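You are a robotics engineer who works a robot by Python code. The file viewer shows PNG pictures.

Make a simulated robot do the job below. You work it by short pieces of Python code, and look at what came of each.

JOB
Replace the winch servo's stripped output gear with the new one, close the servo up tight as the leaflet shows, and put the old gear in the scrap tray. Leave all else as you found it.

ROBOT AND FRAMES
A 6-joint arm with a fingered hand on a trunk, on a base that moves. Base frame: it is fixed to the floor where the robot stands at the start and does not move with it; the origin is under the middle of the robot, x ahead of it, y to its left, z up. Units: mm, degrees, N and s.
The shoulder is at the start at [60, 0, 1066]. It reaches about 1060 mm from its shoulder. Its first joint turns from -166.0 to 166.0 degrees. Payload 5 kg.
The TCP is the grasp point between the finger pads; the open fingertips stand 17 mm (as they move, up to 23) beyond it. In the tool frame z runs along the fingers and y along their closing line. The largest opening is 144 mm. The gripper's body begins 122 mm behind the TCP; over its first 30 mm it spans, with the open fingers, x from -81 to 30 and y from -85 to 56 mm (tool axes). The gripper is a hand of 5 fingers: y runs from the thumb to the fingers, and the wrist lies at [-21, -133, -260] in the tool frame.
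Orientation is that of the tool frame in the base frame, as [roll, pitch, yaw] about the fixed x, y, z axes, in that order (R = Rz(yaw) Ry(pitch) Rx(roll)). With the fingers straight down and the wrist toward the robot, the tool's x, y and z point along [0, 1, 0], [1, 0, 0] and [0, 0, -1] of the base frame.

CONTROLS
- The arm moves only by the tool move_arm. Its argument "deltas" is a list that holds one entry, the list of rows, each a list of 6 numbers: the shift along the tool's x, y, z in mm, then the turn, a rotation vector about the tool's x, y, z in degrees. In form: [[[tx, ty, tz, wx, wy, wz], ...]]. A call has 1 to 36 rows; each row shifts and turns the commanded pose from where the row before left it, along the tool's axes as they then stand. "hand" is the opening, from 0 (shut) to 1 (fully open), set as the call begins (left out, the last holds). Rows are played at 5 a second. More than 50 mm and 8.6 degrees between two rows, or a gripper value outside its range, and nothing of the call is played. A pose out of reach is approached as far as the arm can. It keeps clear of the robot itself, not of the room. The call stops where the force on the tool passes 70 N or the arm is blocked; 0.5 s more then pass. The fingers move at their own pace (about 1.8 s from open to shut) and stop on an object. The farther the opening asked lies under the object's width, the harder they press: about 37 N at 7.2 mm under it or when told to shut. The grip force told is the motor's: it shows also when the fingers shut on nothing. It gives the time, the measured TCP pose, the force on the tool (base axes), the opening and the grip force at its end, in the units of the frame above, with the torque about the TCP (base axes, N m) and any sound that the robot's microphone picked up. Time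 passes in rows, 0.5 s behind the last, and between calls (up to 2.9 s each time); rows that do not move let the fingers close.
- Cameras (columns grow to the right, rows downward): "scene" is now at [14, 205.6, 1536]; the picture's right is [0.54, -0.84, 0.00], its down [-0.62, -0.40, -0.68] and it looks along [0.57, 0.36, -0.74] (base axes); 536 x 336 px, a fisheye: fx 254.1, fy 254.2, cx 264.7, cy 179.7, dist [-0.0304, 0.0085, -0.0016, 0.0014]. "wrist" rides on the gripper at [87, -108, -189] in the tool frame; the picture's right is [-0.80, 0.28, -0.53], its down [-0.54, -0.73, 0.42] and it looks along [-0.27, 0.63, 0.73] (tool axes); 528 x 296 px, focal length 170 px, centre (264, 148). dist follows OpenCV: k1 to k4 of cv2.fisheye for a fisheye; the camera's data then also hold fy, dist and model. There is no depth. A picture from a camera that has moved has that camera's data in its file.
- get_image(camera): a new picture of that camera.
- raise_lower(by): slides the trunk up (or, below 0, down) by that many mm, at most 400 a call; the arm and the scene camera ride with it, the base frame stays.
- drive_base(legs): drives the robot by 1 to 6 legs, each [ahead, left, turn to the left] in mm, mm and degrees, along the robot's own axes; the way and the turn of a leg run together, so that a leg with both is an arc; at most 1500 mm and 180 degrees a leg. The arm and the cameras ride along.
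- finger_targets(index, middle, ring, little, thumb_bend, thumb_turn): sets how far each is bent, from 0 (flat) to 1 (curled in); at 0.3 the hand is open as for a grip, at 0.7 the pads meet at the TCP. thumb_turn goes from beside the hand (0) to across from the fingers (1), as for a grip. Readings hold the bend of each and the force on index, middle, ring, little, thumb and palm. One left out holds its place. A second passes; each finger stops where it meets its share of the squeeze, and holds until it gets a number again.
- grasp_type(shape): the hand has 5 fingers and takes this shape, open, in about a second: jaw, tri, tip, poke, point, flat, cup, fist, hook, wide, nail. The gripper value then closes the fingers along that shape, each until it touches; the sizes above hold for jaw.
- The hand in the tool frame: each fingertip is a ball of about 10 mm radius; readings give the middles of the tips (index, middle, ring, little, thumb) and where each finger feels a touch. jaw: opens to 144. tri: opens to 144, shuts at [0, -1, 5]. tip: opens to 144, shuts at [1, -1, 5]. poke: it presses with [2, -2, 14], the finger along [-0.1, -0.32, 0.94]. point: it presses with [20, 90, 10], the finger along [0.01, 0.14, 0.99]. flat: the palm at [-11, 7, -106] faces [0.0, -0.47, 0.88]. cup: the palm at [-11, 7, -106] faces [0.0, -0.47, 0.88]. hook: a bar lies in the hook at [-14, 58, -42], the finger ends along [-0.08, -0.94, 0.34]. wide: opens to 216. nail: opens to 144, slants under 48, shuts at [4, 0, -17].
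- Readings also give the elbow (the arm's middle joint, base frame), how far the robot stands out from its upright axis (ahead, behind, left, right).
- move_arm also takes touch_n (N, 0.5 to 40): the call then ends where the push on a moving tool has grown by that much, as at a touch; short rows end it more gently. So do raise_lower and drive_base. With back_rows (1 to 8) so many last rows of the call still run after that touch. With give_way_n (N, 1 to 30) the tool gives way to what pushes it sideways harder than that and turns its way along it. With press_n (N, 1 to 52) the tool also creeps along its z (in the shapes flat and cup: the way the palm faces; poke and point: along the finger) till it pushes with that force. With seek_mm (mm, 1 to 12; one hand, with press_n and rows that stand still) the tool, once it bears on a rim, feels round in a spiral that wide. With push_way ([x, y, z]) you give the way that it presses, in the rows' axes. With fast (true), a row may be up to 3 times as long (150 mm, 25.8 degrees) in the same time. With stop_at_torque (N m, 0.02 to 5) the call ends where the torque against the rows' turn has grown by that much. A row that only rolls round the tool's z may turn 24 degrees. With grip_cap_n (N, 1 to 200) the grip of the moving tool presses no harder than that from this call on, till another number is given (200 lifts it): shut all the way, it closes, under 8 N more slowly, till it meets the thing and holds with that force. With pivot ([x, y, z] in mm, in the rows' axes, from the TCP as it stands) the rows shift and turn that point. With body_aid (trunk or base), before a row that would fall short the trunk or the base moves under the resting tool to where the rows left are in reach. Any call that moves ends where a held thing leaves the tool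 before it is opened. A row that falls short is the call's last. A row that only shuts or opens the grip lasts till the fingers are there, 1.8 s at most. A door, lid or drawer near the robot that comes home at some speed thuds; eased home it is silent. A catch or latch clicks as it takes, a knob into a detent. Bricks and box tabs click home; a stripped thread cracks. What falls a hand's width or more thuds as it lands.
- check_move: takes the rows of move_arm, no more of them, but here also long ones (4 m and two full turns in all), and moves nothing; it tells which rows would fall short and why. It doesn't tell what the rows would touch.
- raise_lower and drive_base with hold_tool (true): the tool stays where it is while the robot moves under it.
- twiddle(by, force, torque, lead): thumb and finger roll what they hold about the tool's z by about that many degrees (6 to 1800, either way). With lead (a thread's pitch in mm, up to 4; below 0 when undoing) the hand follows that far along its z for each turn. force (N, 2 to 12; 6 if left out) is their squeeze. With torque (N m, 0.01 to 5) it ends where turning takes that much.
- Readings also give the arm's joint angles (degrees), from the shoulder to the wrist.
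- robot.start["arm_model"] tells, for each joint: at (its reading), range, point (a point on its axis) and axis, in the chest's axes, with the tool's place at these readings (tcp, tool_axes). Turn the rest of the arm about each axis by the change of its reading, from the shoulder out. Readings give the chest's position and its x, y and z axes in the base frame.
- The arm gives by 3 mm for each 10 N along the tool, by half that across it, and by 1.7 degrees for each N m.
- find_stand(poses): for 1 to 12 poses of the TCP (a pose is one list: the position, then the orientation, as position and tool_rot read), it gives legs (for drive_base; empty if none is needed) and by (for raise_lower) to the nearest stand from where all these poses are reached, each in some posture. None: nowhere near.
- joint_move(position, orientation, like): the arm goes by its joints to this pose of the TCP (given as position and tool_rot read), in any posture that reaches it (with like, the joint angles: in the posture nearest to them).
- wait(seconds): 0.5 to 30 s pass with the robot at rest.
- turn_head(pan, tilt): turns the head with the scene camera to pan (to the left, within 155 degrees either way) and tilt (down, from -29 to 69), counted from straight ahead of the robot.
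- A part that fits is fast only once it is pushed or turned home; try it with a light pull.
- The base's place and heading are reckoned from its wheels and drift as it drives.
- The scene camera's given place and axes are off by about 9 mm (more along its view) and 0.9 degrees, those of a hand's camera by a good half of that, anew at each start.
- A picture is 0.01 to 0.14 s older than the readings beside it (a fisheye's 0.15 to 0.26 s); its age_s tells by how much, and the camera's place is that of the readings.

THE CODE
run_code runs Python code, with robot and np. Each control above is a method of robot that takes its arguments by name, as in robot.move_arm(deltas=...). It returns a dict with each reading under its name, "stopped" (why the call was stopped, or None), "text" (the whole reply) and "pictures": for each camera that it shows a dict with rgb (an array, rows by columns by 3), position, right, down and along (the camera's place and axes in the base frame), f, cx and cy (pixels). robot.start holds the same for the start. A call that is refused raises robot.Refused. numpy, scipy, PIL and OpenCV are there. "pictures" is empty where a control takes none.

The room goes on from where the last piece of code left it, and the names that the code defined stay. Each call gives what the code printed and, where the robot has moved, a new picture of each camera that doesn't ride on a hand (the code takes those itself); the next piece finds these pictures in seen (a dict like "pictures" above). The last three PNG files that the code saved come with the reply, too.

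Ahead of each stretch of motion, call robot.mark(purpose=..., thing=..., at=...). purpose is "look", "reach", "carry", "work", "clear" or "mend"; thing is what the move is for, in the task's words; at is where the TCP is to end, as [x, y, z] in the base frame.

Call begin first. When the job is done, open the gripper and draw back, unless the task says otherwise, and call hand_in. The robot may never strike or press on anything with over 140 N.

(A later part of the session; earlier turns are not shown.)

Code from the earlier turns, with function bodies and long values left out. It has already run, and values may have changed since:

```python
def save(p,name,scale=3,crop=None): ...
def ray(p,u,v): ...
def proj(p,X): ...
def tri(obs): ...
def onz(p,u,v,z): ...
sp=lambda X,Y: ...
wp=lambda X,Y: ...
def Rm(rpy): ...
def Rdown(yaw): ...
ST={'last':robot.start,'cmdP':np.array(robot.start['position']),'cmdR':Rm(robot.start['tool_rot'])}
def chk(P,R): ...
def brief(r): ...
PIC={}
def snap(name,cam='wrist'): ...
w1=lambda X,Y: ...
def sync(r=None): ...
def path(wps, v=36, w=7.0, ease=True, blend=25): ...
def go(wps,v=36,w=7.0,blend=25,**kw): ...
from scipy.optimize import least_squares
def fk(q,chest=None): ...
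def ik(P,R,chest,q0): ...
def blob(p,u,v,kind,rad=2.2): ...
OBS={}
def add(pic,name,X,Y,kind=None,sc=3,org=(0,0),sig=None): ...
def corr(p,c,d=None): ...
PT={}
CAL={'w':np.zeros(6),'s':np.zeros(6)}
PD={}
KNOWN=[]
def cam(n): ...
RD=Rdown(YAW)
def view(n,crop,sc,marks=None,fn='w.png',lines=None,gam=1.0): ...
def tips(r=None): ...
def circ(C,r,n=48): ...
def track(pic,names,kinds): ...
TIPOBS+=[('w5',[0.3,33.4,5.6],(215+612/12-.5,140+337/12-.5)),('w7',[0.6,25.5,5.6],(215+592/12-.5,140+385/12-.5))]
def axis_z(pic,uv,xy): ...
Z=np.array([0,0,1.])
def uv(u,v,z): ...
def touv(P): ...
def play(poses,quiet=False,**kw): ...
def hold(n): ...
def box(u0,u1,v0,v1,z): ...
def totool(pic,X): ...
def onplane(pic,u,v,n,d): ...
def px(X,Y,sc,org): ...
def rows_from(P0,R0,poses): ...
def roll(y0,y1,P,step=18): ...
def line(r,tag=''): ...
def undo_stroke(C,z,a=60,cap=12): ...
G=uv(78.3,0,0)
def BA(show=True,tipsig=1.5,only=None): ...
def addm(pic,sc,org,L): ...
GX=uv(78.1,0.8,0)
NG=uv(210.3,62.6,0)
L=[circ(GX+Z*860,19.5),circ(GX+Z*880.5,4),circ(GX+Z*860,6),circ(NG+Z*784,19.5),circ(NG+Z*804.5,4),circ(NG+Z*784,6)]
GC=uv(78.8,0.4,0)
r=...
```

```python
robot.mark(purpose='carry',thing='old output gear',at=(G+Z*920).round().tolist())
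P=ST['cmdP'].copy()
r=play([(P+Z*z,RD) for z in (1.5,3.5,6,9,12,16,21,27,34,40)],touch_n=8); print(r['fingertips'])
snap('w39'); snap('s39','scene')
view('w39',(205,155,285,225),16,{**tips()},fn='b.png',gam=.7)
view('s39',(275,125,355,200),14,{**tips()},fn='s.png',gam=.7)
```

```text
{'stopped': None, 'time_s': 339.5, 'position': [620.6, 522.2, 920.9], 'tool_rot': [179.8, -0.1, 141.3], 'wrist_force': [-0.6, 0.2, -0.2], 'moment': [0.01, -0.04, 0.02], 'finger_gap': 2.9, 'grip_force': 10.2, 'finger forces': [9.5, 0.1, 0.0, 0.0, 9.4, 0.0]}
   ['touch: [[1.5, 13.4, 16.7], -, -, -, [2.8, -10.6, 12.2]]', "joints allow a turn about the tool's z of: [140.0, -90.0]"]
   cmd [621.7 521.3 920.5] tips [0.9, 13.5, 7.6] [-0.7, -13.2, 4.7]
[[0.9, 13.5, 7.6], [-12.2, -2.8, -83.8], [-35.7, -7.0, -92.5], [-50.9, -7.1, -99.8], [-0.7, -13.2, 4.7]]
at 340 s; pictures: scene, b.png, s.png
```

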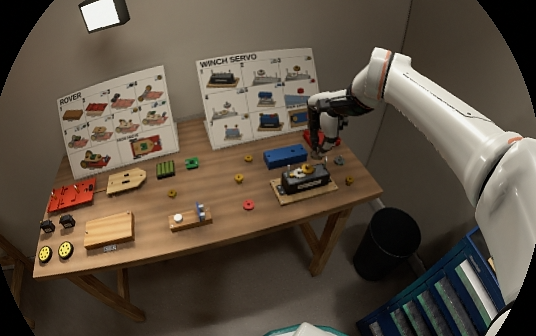

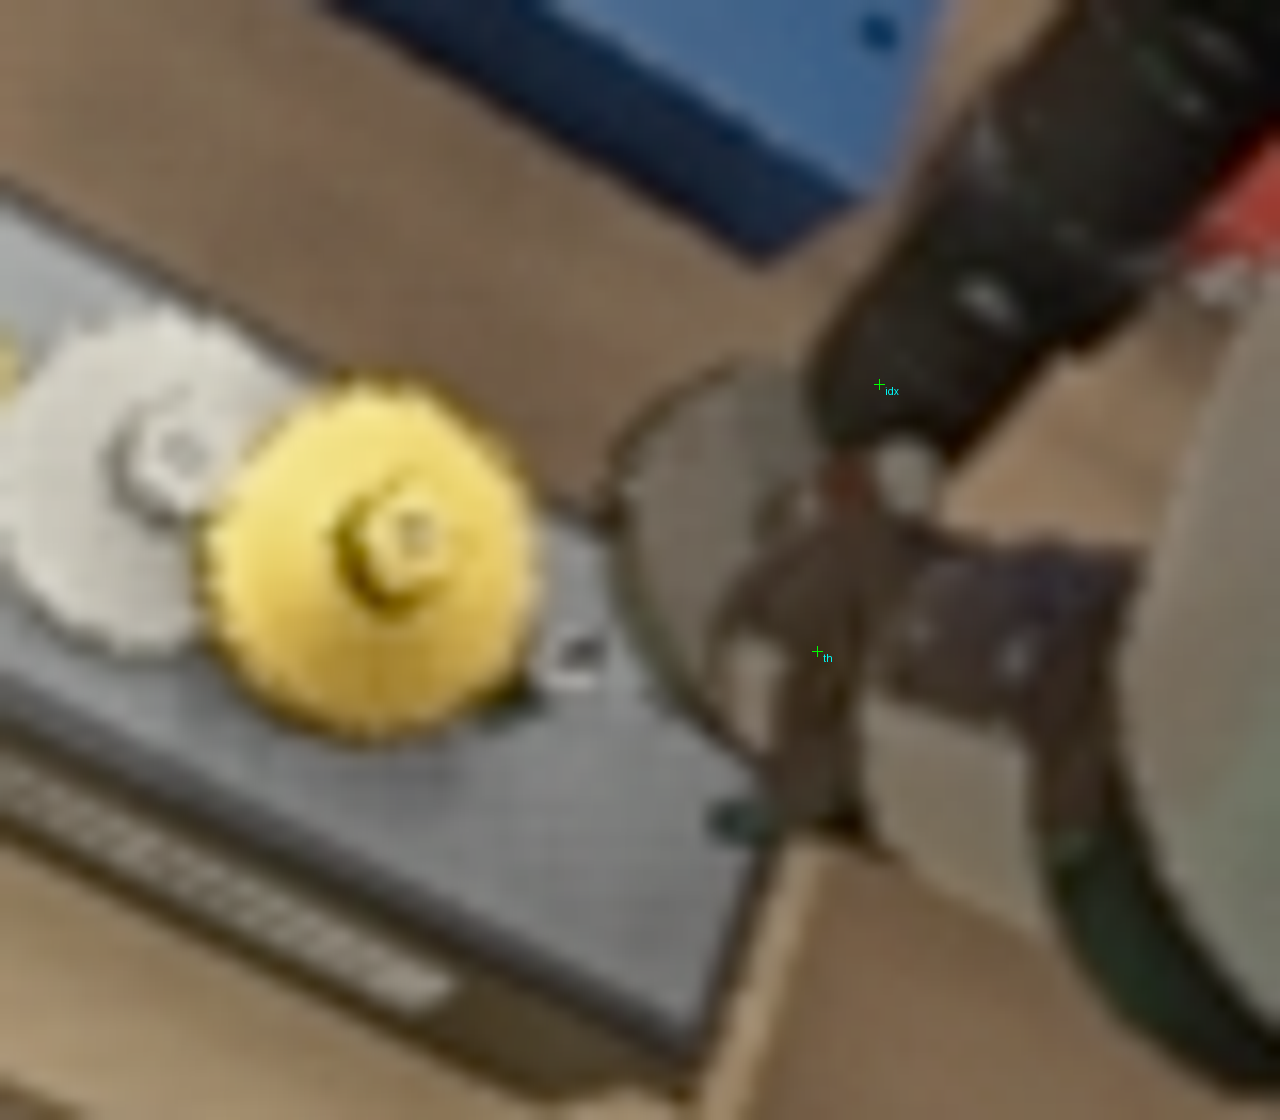

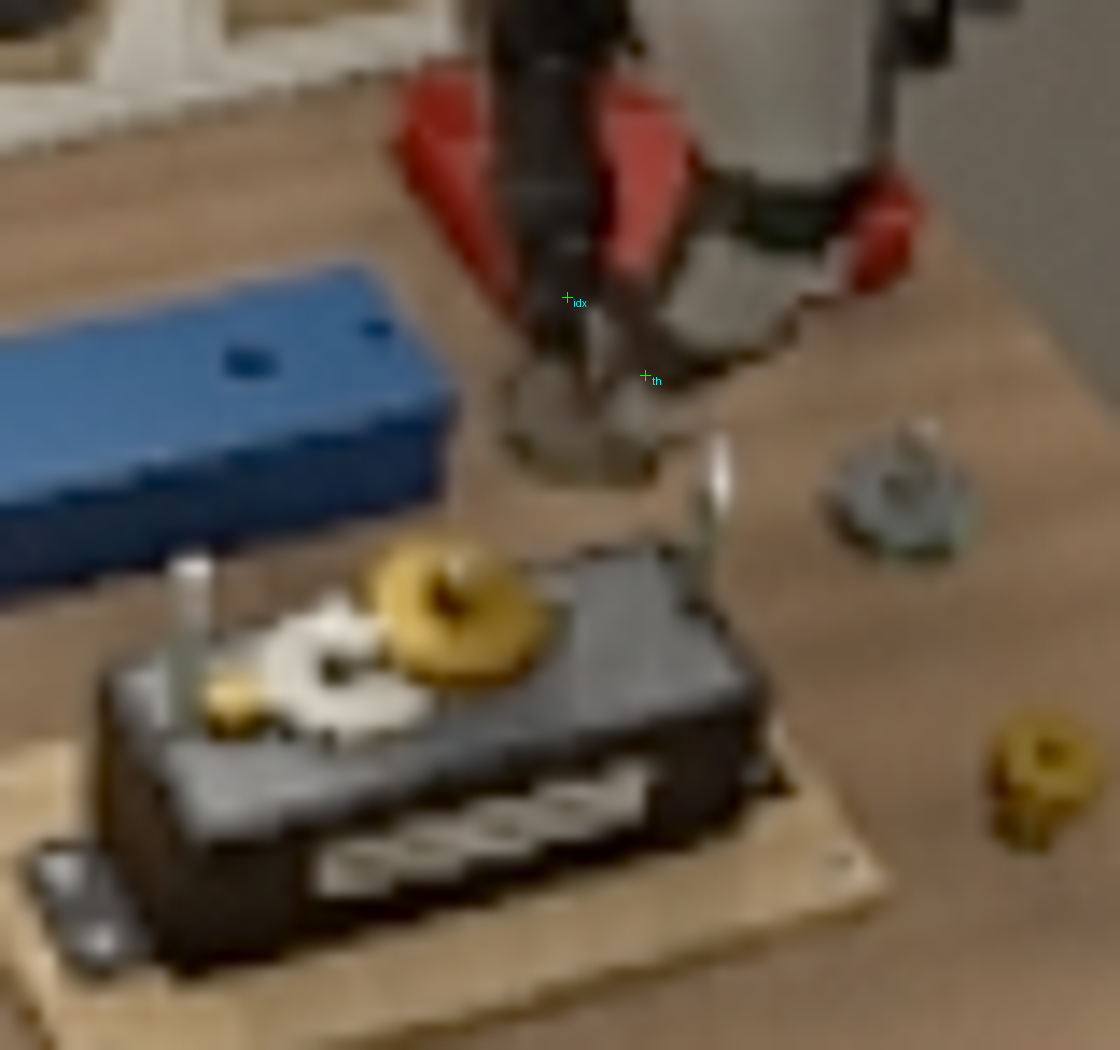

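```python
view('w26',(275,205,345,285),14,{},fn='a.png',gam=.8,lines=[box(149,257,141,223,800),box(149,257,141,223,781)])
view('s34',(295,115,350,160),20,{},fn='b.png',gam=.8,lines=[box(149,257,141,223,800),box(149,257,141,223,781)])
print('leafBR',touv(onplane('w26',*px(990,779,3,(0,0)),Z,782)))
print('leafTL',touv(tri([(cam('w26'),*px(1164,217,3,(0,0))),(cam('w2'),*px(849,3,3,(0,0))),(cam('s1'),*px(611,348,3,(0,0)))])[0]))
print(chk(uv(204,182,810),RD))
```

```text
leafBR [259.6 263.6 782. ]
leafTL [-168.9  386.9 1047.3]
every row is in reach
fingertips at the last pose, as now bent (base frame): [[841.0, 595.0, 803.0], [841.0, 574.0, 893.0], [857.0, 555.0, 903.0], [869.0, 545.0, 910.0], [825.0, 574.0, 806.0]]
at 340 s; pictures: scene, a.png, b.png
```

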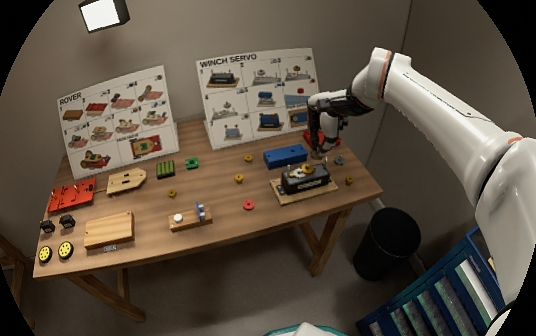

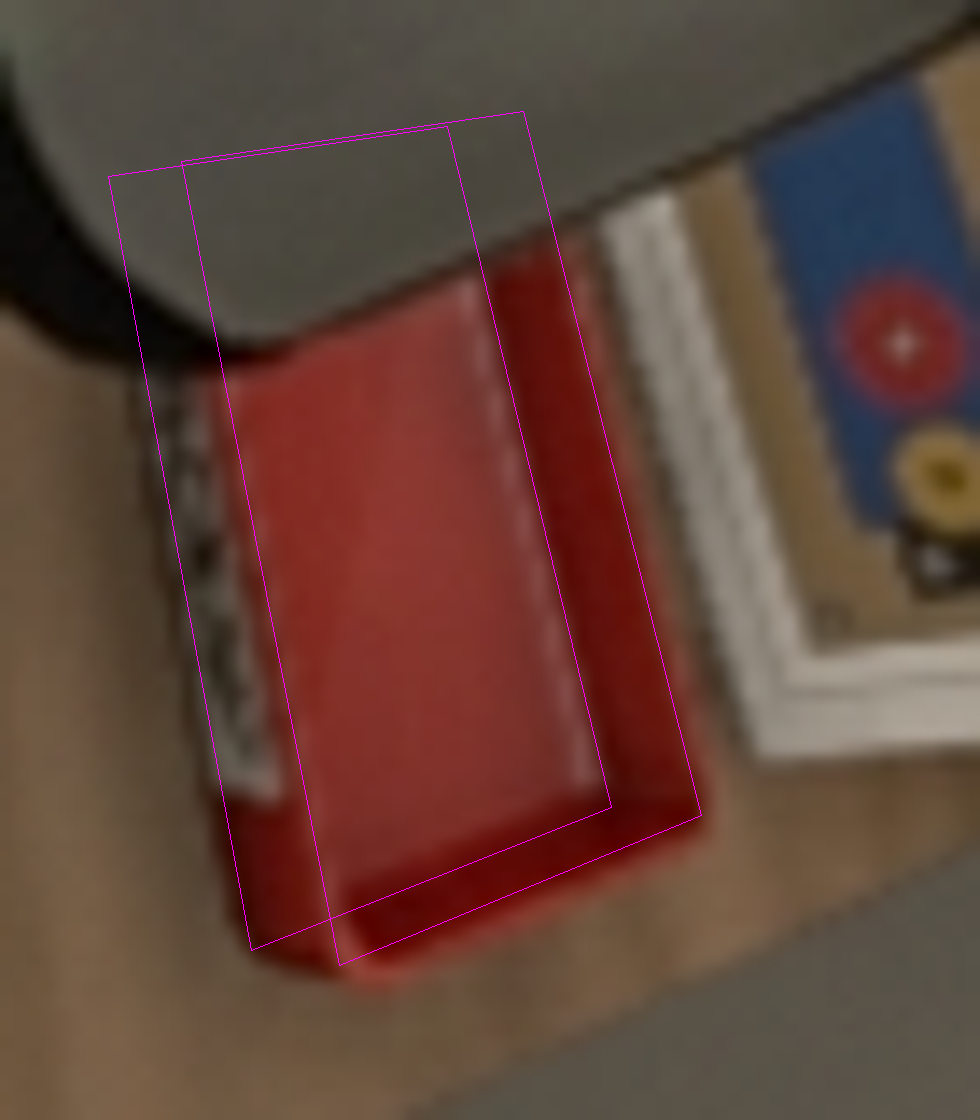

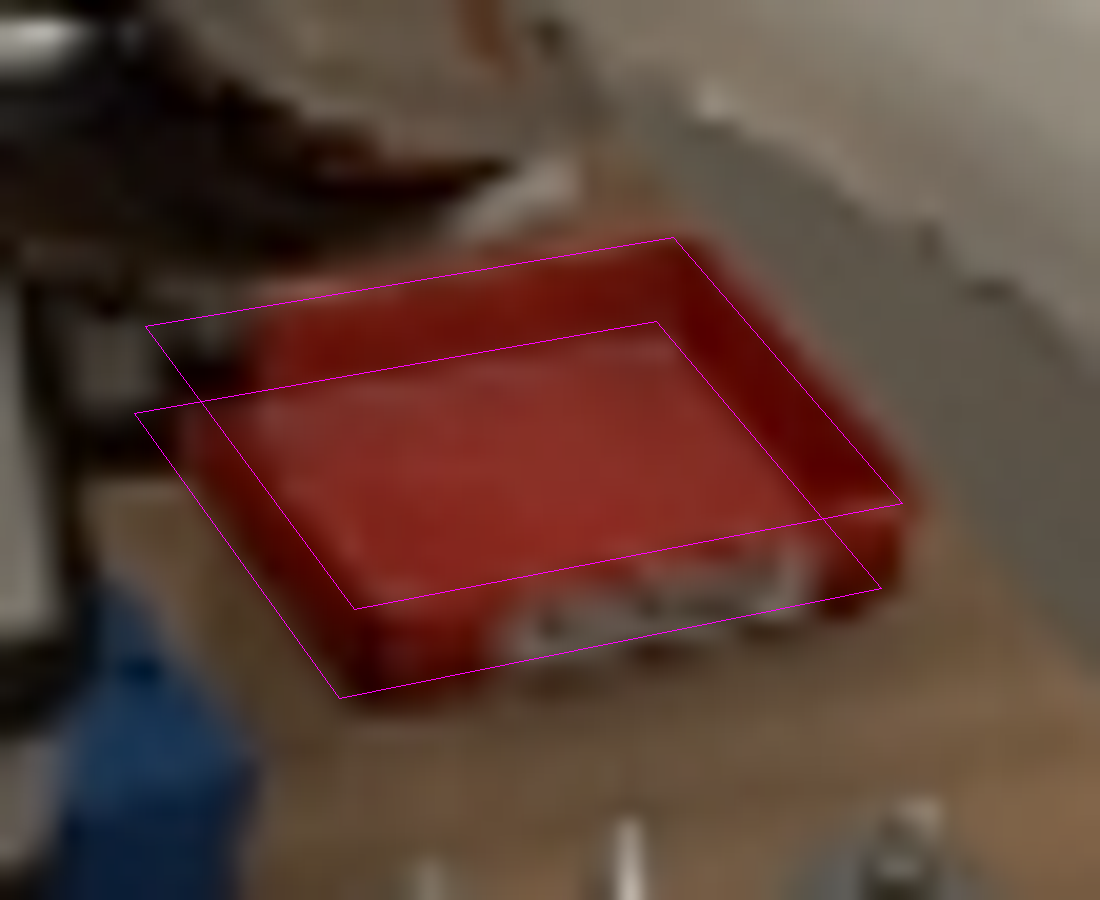

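```python
TP=uv(204,182,0)
robot.mark(purpose='carry',thing='old output gear',at=(TP+Z*806).round().tolist())
r=go([(uv(120,60,922),RD),(TP+Z*880,RD),(TP+Z*820,RD)],v=30,quiet=True); line(r)
snap('w40')
if not r['stopped']:
    r=go([(TP+Z*798,RD)],v=2.5,touch_n=2.5)
snap('w41'); snap('s41','scene')
view('w41',(175,120,335,296),7,{**PT},fn='b.png',gam=.7)
```

```text
None 342.4 [205.  181.6 819.4] [179.9, -0.1, 141.5] F [0.1, 0.3, -1.0] M [-0.01, 0.0, 0.0] gap 2.9 ['touch: [[3.2, 3.7, 6.6], -, -, -, [1.3, -5.1, 5.9]]']
{'stopped': "stopped in row 7: the force on the tool changed by as much as was asked; the commanded pose now lies on the row's line, as far along as the tool got", 'time_s': 344.2, 'position': [833.7, 584.5, 811.6], 'tool_rot': [179.9, -0.1, 141.5], 'wrist_force': [-0.2, 0.4, -0.1], 'moment': [0.03, -0.02, -0.03], 'finger_gap': 1.2, 'grip_force': 9.9, 'finger forces': [8.9, 0.1, 0.1, 0.1, 8.9, 0.0]}
   ['touch: [[3.3, 4.2, 8.0], -, -, -, [1.9, -3.5, 4.7]]', "joints allow a turn about the tool's z of: [90.0, -40.0]", "stopped in row 7: the force on the tool changed by as much as was asked; the commanded pose now lies on the row's line, as far along as the tool got"]
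   cmd [833.3 583.7 811.6] tips [1.7, 10.9, 5.8] [-0.7, -13.2, 4.7]
at 344 s; pictures: scene, b.png
```

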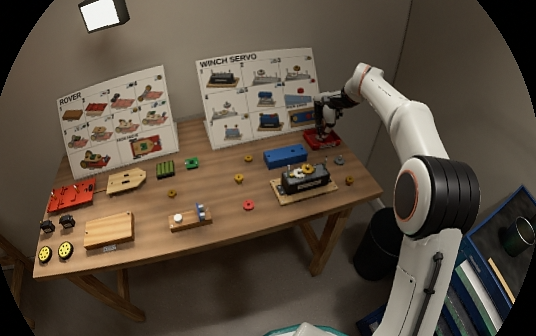

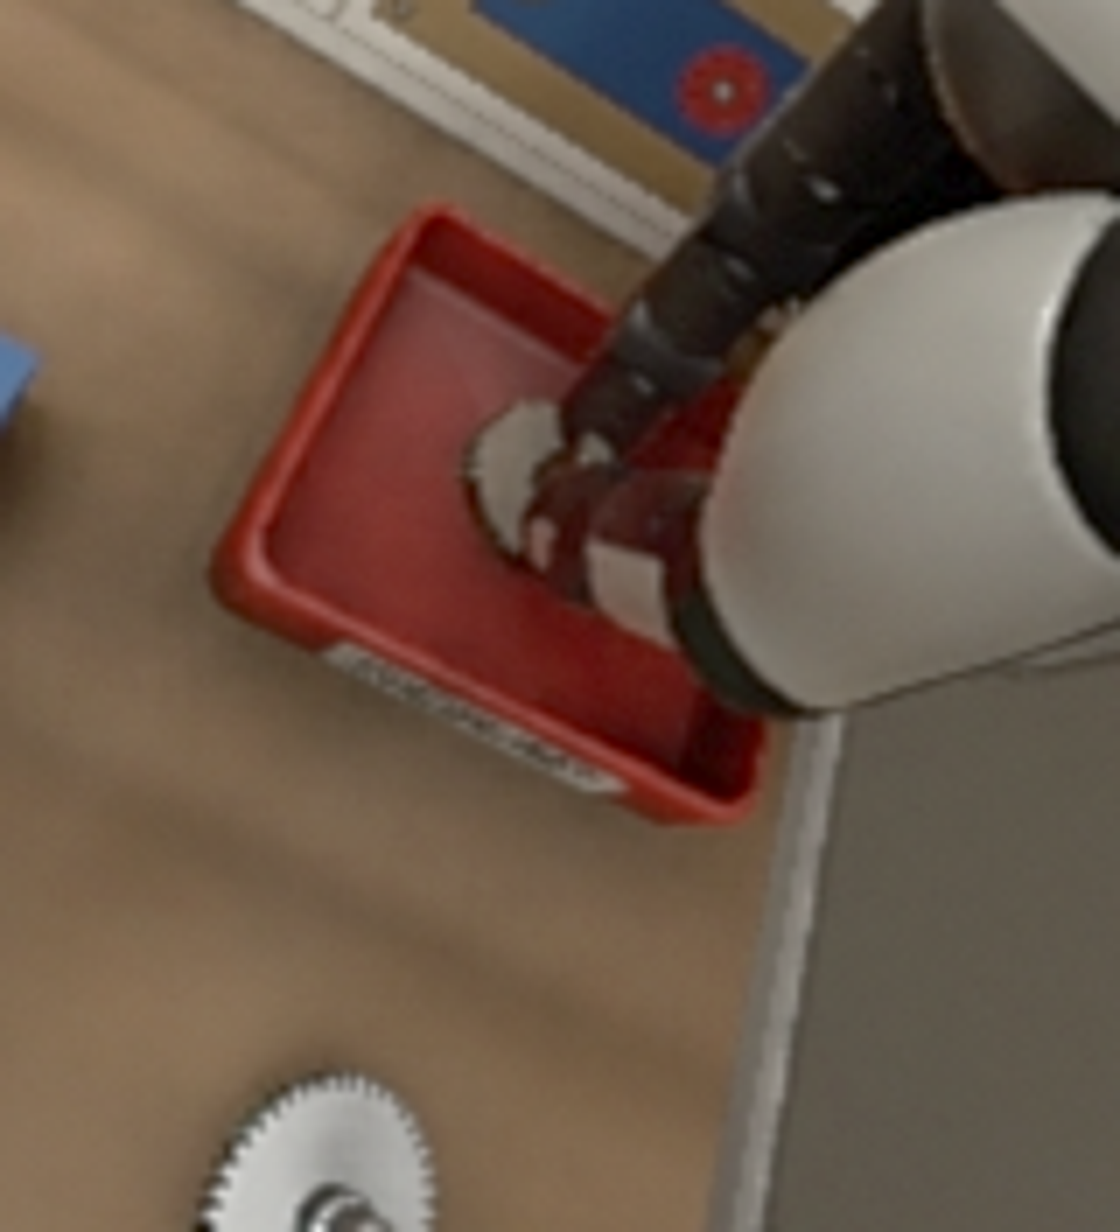

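```python
robot.mark(purpose='clear',thing='old output gear',at=(TP+Z*850).round().tolist())
r=play(hold(2)+path([(TP+Z*850,RD)],v=22),hand=0.17,quiet=True); line(r)
snap('w42')
NGC=uv(211,62.9,0)
robot.mark(purpose='reach',thing='new output gear',at=(NGC+Z*807).round().tolist())
r=go([(uv(210,80,852),RD),(NGC+Z*832,RD)],v=28,quiet=True); line(r)
snap('w43'); snap('s43','scene')
view('w42',(175,120,335,296),7,{**PT},fn='a.png',gam=.7)
view('w43',(165,110,305,230),10,{**PT,**tips()},fn='b.png',gam=.7,lines=[circ(NG+Z*788.5,17.2),circ(NG+Z*805.5,3.5)])
```

```text
None 347.0 [205.3 180.6 849.4] [179.9, -0.1, 141.5] F [0.1, 1.0, 0.5] M [0.01, 0.0, -0.01] gap 23.0 []
 None 348.8 [211.8  63.1 830.2] [179.9, -0.1, 141.5] F [0.2, -0.9, 0.2] M [0.01, 0.01, 0.0] gap 23.0 []
at 349 s; pictures: scene, a.png, b.png
```

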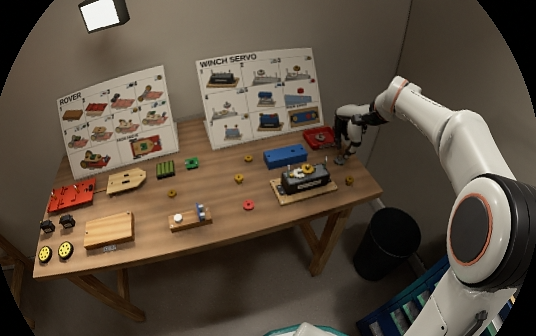

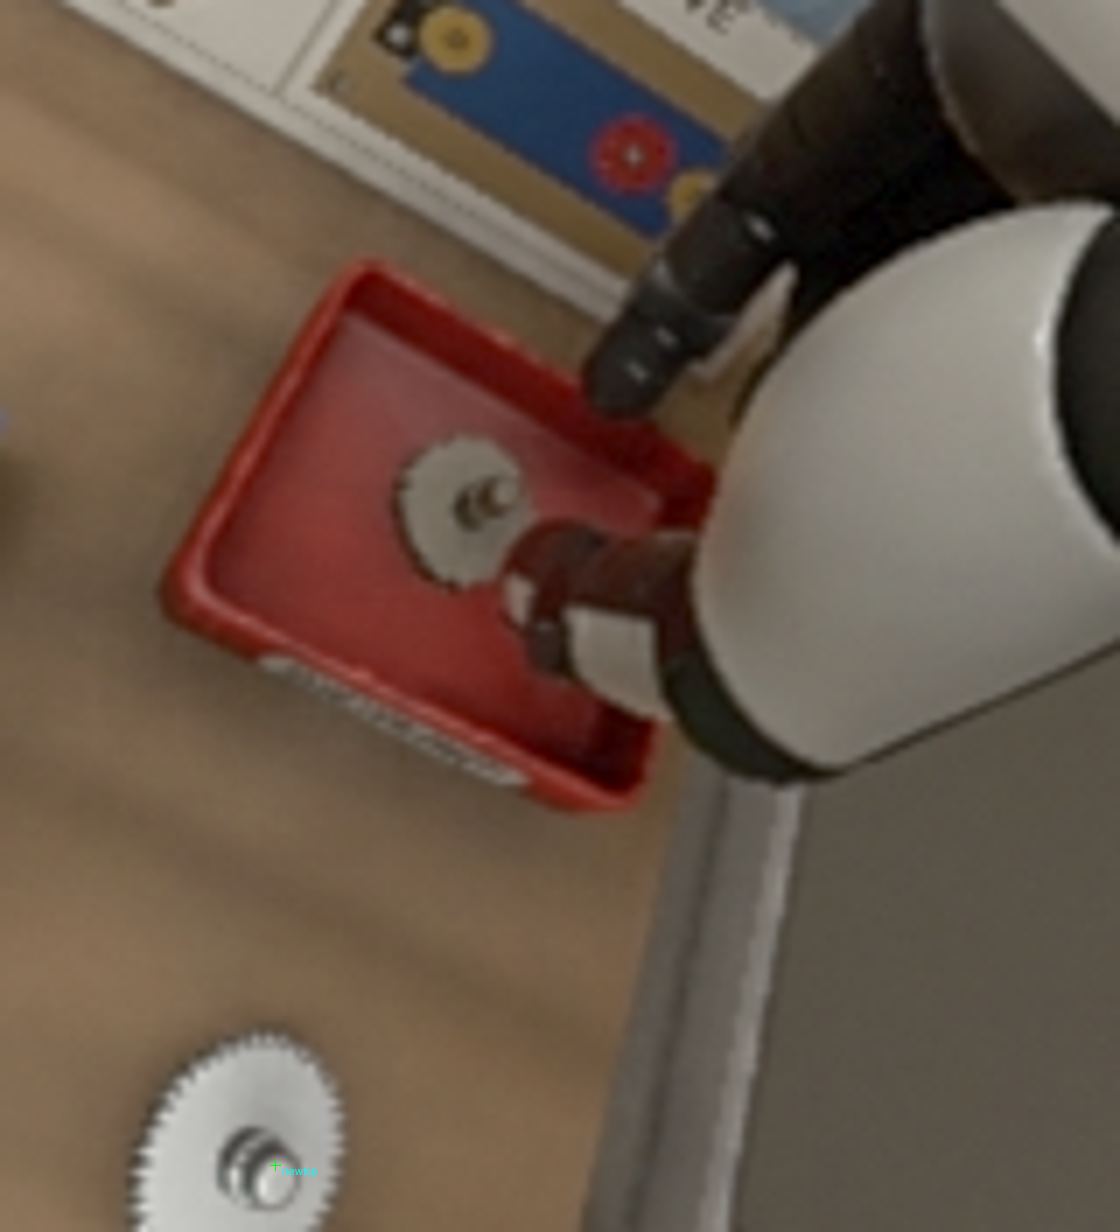

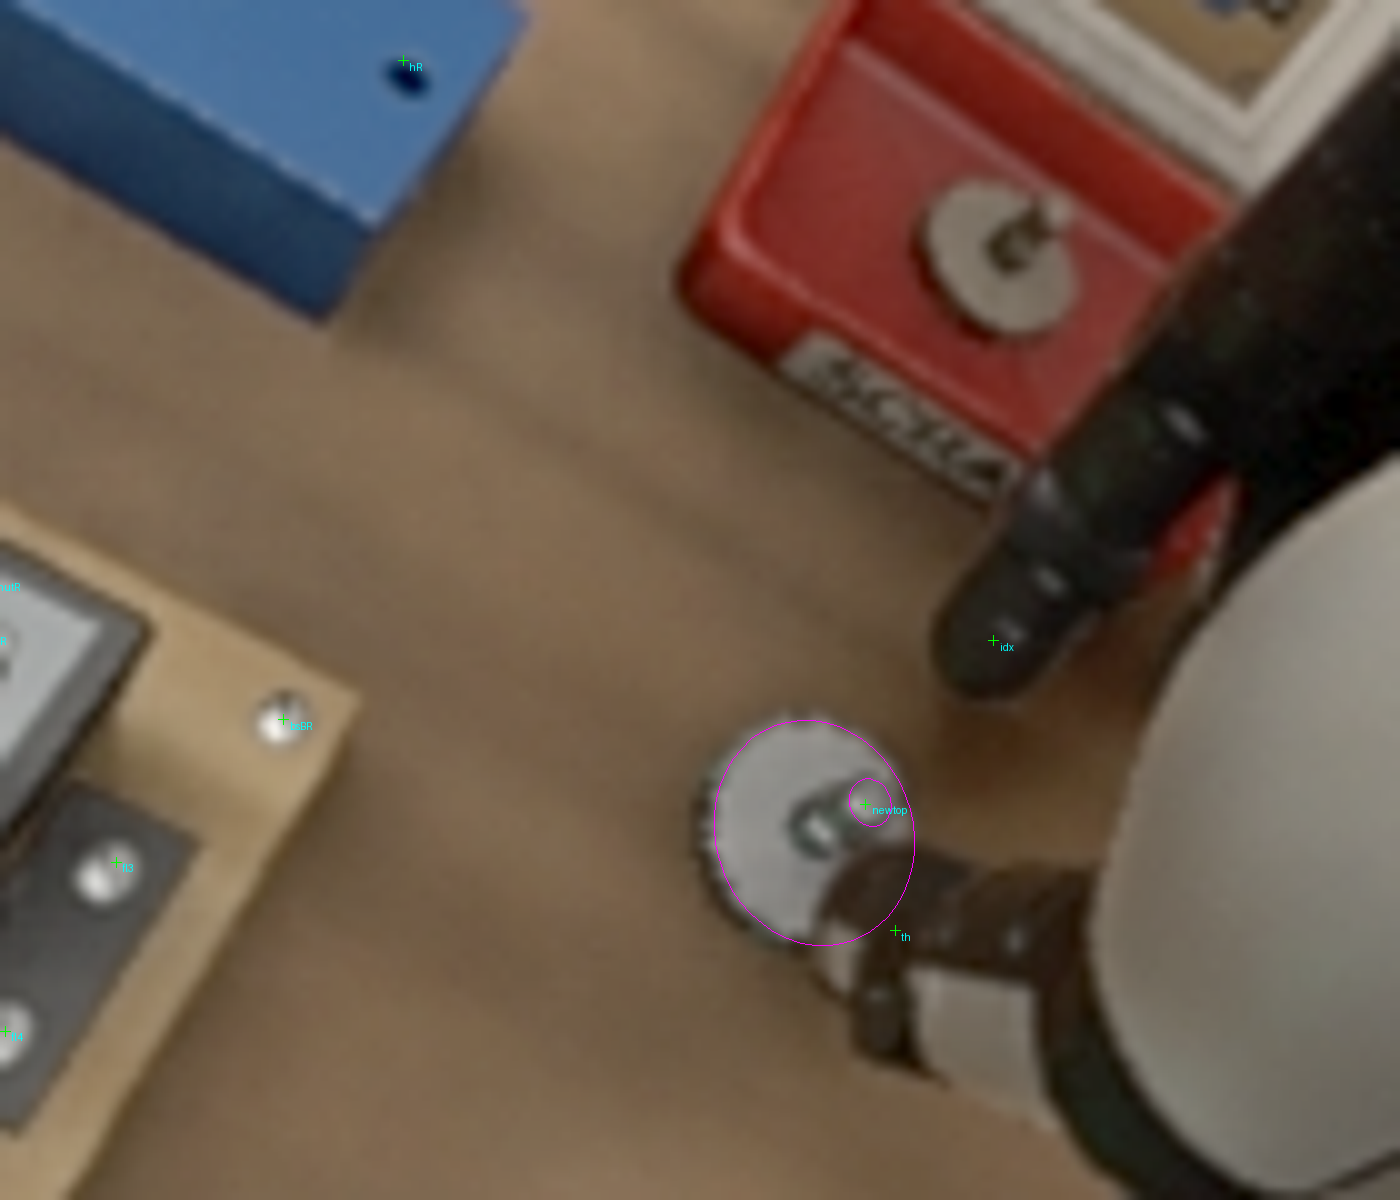

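```python
addm('w43',10,(165,110),[('newtop',866,803),('bsBR',280,720),('fl3',106,872),('hR',407,77,'d')])
view('w42',(175,240,255,296),16,{},fn='a.png',gam=.8,lines=[circ(NG+Z*788.5,17.2),circ(NG+Z*805.5,3.5)])
add('w42','newtop',276,1184,None,7,(175,120))
for pic,k in [('w35',None),('w26',None)]: pass
BA(only=['newtop','horn','pinB','studL','studR','hR','hS','hL'])
NG=PT['newtop']*[1,1,0]
view('w43',(225,170,275,215),22,{},fn='b.png',gam=.8,lines=[circ(NG+Z*(PT['newtop'][2]-17),17.2),circ(PT['newtop'],3.5)])
```

```text
cost 75.3 n 673 w [ 3.08 -3.31 -3.51 -0.29  0.23  0.3 ] [1.05 0.97 1.46 0.11 0.1  0.11] s [ 3.34  0.07  5.24  0.84  0.71 -0.07]
hL [ -9.8 121.5 811.1] [1.2 0.9 2.9]
hR [ 99.  121.8 813.4] [0.9 0.8 2.2]
hS [ 68.2 121.6 813.3] [1.8 1.  3.5]
horn [ 78.    0.8 880.6] [0.6 0.6 1.9]
newtop [209.7  61.5 806. ] [0.9 0.7 2.3]
pinB [ 56.    0.3 862.5] [0.8 0.6 2.3]
studL [ -0.4   0.3 879.4] [0.6 0.6 2. ]
studR [108.3   0.9 879.8] [0.7 0.6 1.9]
  res s3 newtop [ 0.3 -1. ]
  res s4 nutL [0.9 0.1]
  res w7 big [ 0.9 -0.4]
  res w26 bsFL [-0.5  0.8]
  res w26 studL [ 1.2 -1. ]
  res s34 bsFR [-0.8  0.3]
  res s34 pinB [0.9 0.5]
at 349 s; pictures: a.png, b.png
```

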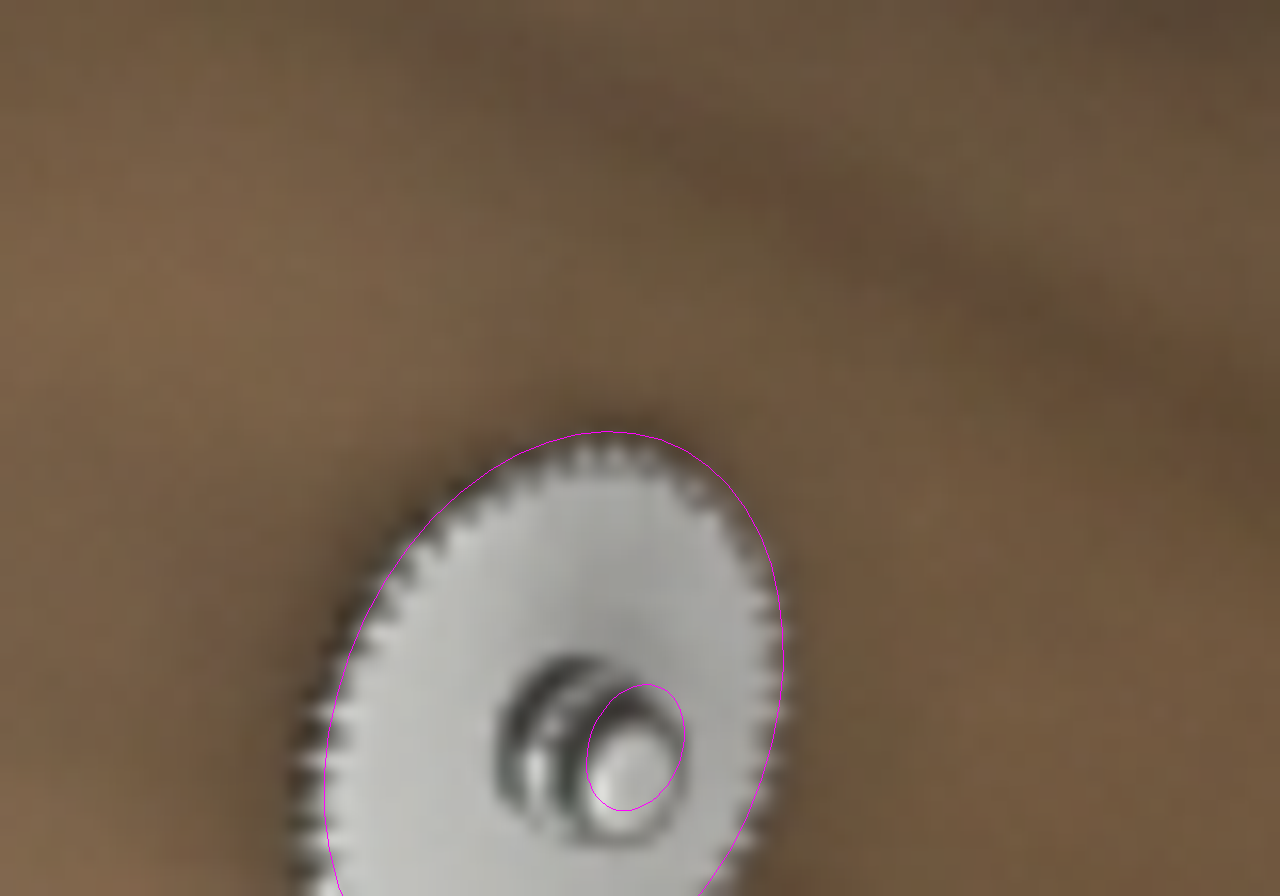

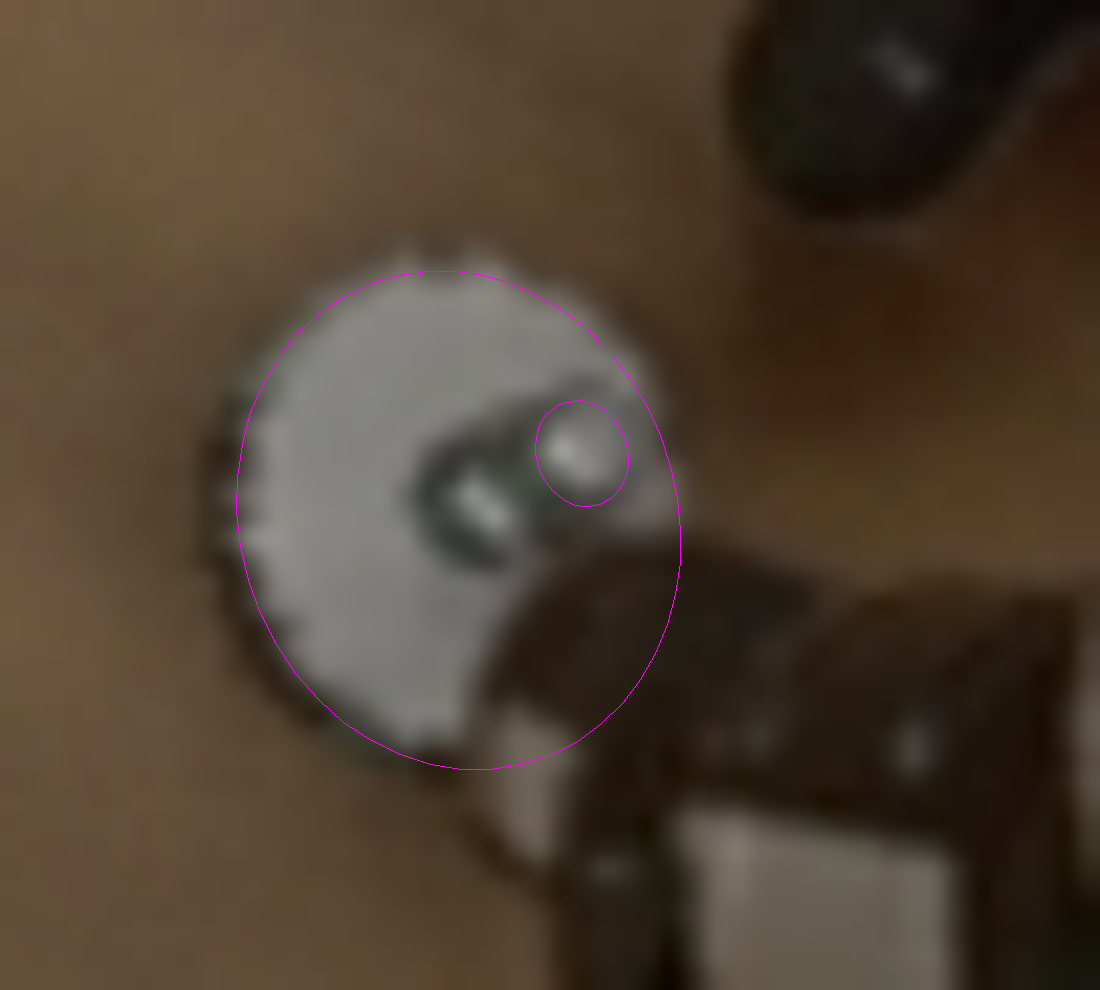

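```python
NGC=uv(208.5,60.8,0)
r=go([(NGC+Z*808.3,RD)],v=12,touch_n=4,quiet=True); line(r)
snap('w44')
view('w44',(225,155,285,215),18,{**tips()},fn='a.png',gam=.7,lines=[circ(NG+Z*789,17.2),circ(NG+Z*806,3.5)])
if not r['stopped']:
    r=play(hold(2),hand=0,grip_cap_n=14); print(r['fingertips'])
    snap('w45')
    view('w45',(225,155,285,215),18,{**tips()},fn='b.png',gam=.7,lines=[circ(NG+Z*789,17.2),circ(NG+Z*806,3.5)])
```

```text
None 351.1 [209.4  60.8 807.1] [-180.0, -0.1, 141.5] F [-0.1, 0.2, 0.2] M [0.04, -0.01, 0.01] gap 23.0 []
{'stopped': None, 'time_s': 352.8, 'position': [761.3, 486.2, 807.3], 'tool_rot': [179.9, -0.1, 141.5], 'wrist_force': [0.8, 0.2, 1.4], 'moment': [0.03, 0.02, 0.0], 'finger_gap': 3.5, 'grip_force': 6.7, 'finger forces': [10.3, 0.0, 0.0, 0.1, 10.7, 0.0]}
   ['mean force: [0.06, 0.13, 0.11]', 'touch: [[-1.0, 3.0, 7.0], -, -, -, [-1.1, -5.2, 5.8]]', "joints allow a turn about the tool's z of: [140.0, -80.0]"]
   cmd [760.5 486.6 808.3] tips [2.1, 9.8, 7.0] [-0.2, -13.0, 4.2]
[[2.1, 9.8, 7.0], [-12.3, -4.4, -77.6], [-34.9, -8.9, -88.2], [-51.0, -9.3, -94.9], [-0.2, -13.0, 4.2]]
at 353 s; pictures: scene, a.png, b.png
```

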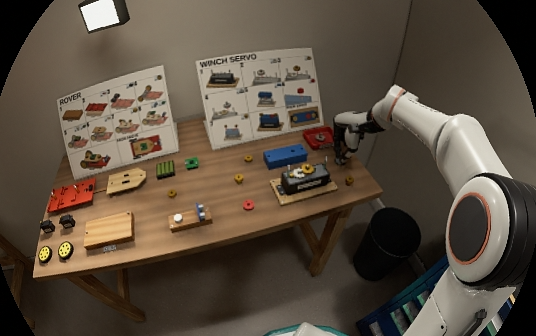

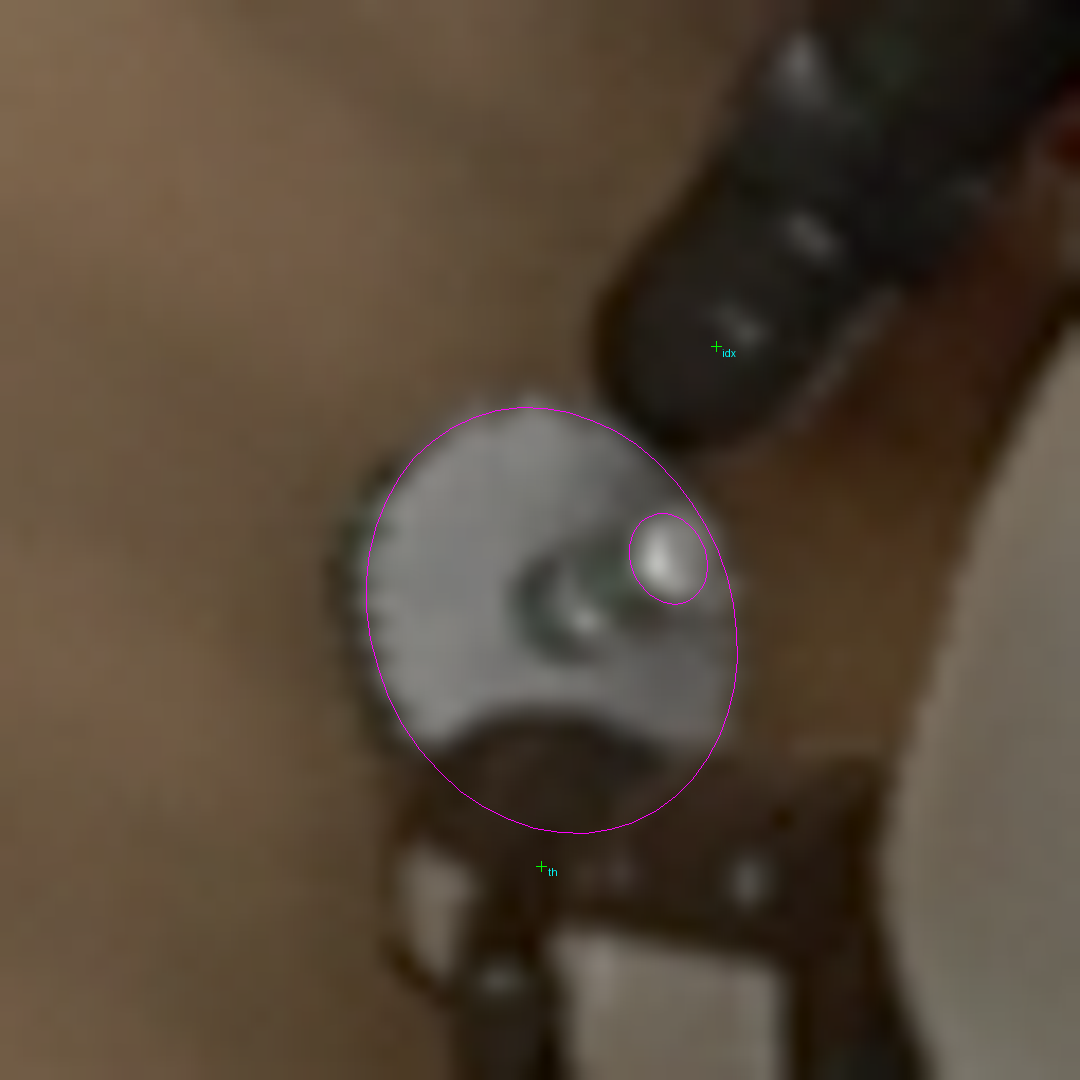

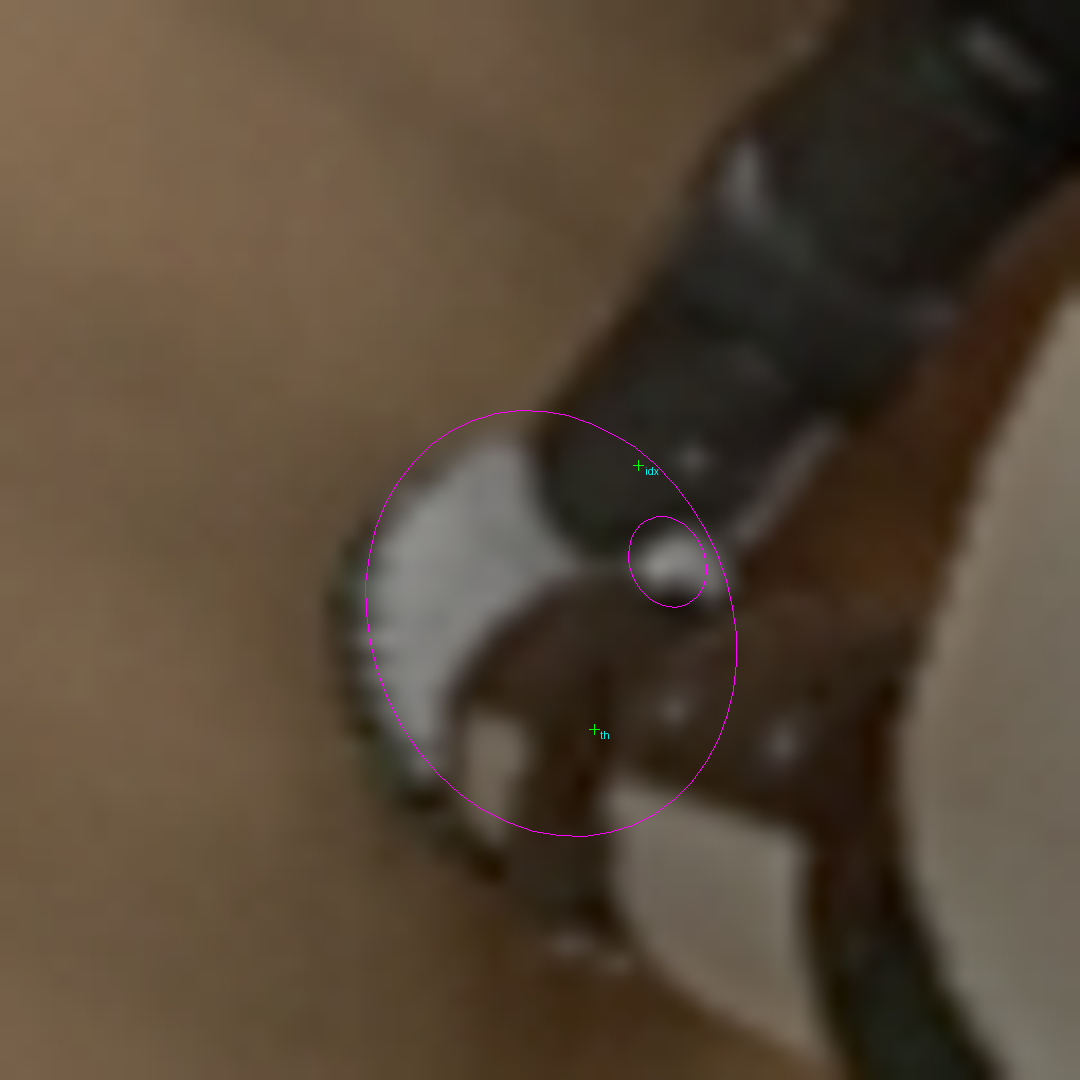

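```python
robot.mark(purpose='carry',thing='new output gear',at=(G+Z*883).round().tolist())
GT=uv(77.0,1.0,0)
r=go([(NGC+Z*835,RD),(uv(190,55,922),RD),(uv(100,10,925),RD),(GT+Z*920.5,RD)],v=28,blend=15); print(r['fingertips'])
snap('w46'); snap('s46','scene')
Lp=[[GX+Z*836,GX+Z*865]]+[circ(GX+Z*z,1.5) for z in (855,860,865)]
view('w39',(225,170,275,215),22,{},fn='a.png',gam=.8,lines=Lp)
view('w46',(225,170,275,215),22,{},fn='b.png',gam=.8,lines=Lp)
view('s46',(285,135,335,185),20,{**tips()},fn='s.png',gam=.7)
```

```text
{'stopped': None, 'time_s': 355.4, 'position': [619.5, 523.5, 917.8], 'tool_rot': [179.9, 0.0, 141.5], 'wrist_force': [-0.3, -0.2, -1.6], 'moment': [-0.02, 0.02, -0.01], 'finger_gap': 4.3, 'grip_force': 13.7, 'finger forces': [11.5, 0.0, 0.1, 0.1, 11.7, 0.0]}
   ['touch: [[0.6, 3.5, 6.7], -, -, -, [-1.2, -5.2, 4.9]]', "joints allow a turn about the tool's z of: [140.0, -90.0]"]
   cmd [620.7 522.9 920.5] tips [2.1, 9.8, 7.0] [0.2, -12.7, 2.6]
[[2.1, 9.8, 7.0], [-11.7, -3.1, -83.0], [-34.7, -5.9, -93.3], [-51.7, -7.9, -100.9], [0.2, -12.7, 2.6]]
at 355 s; pictures: scene, a.png, b.png, s.png
```

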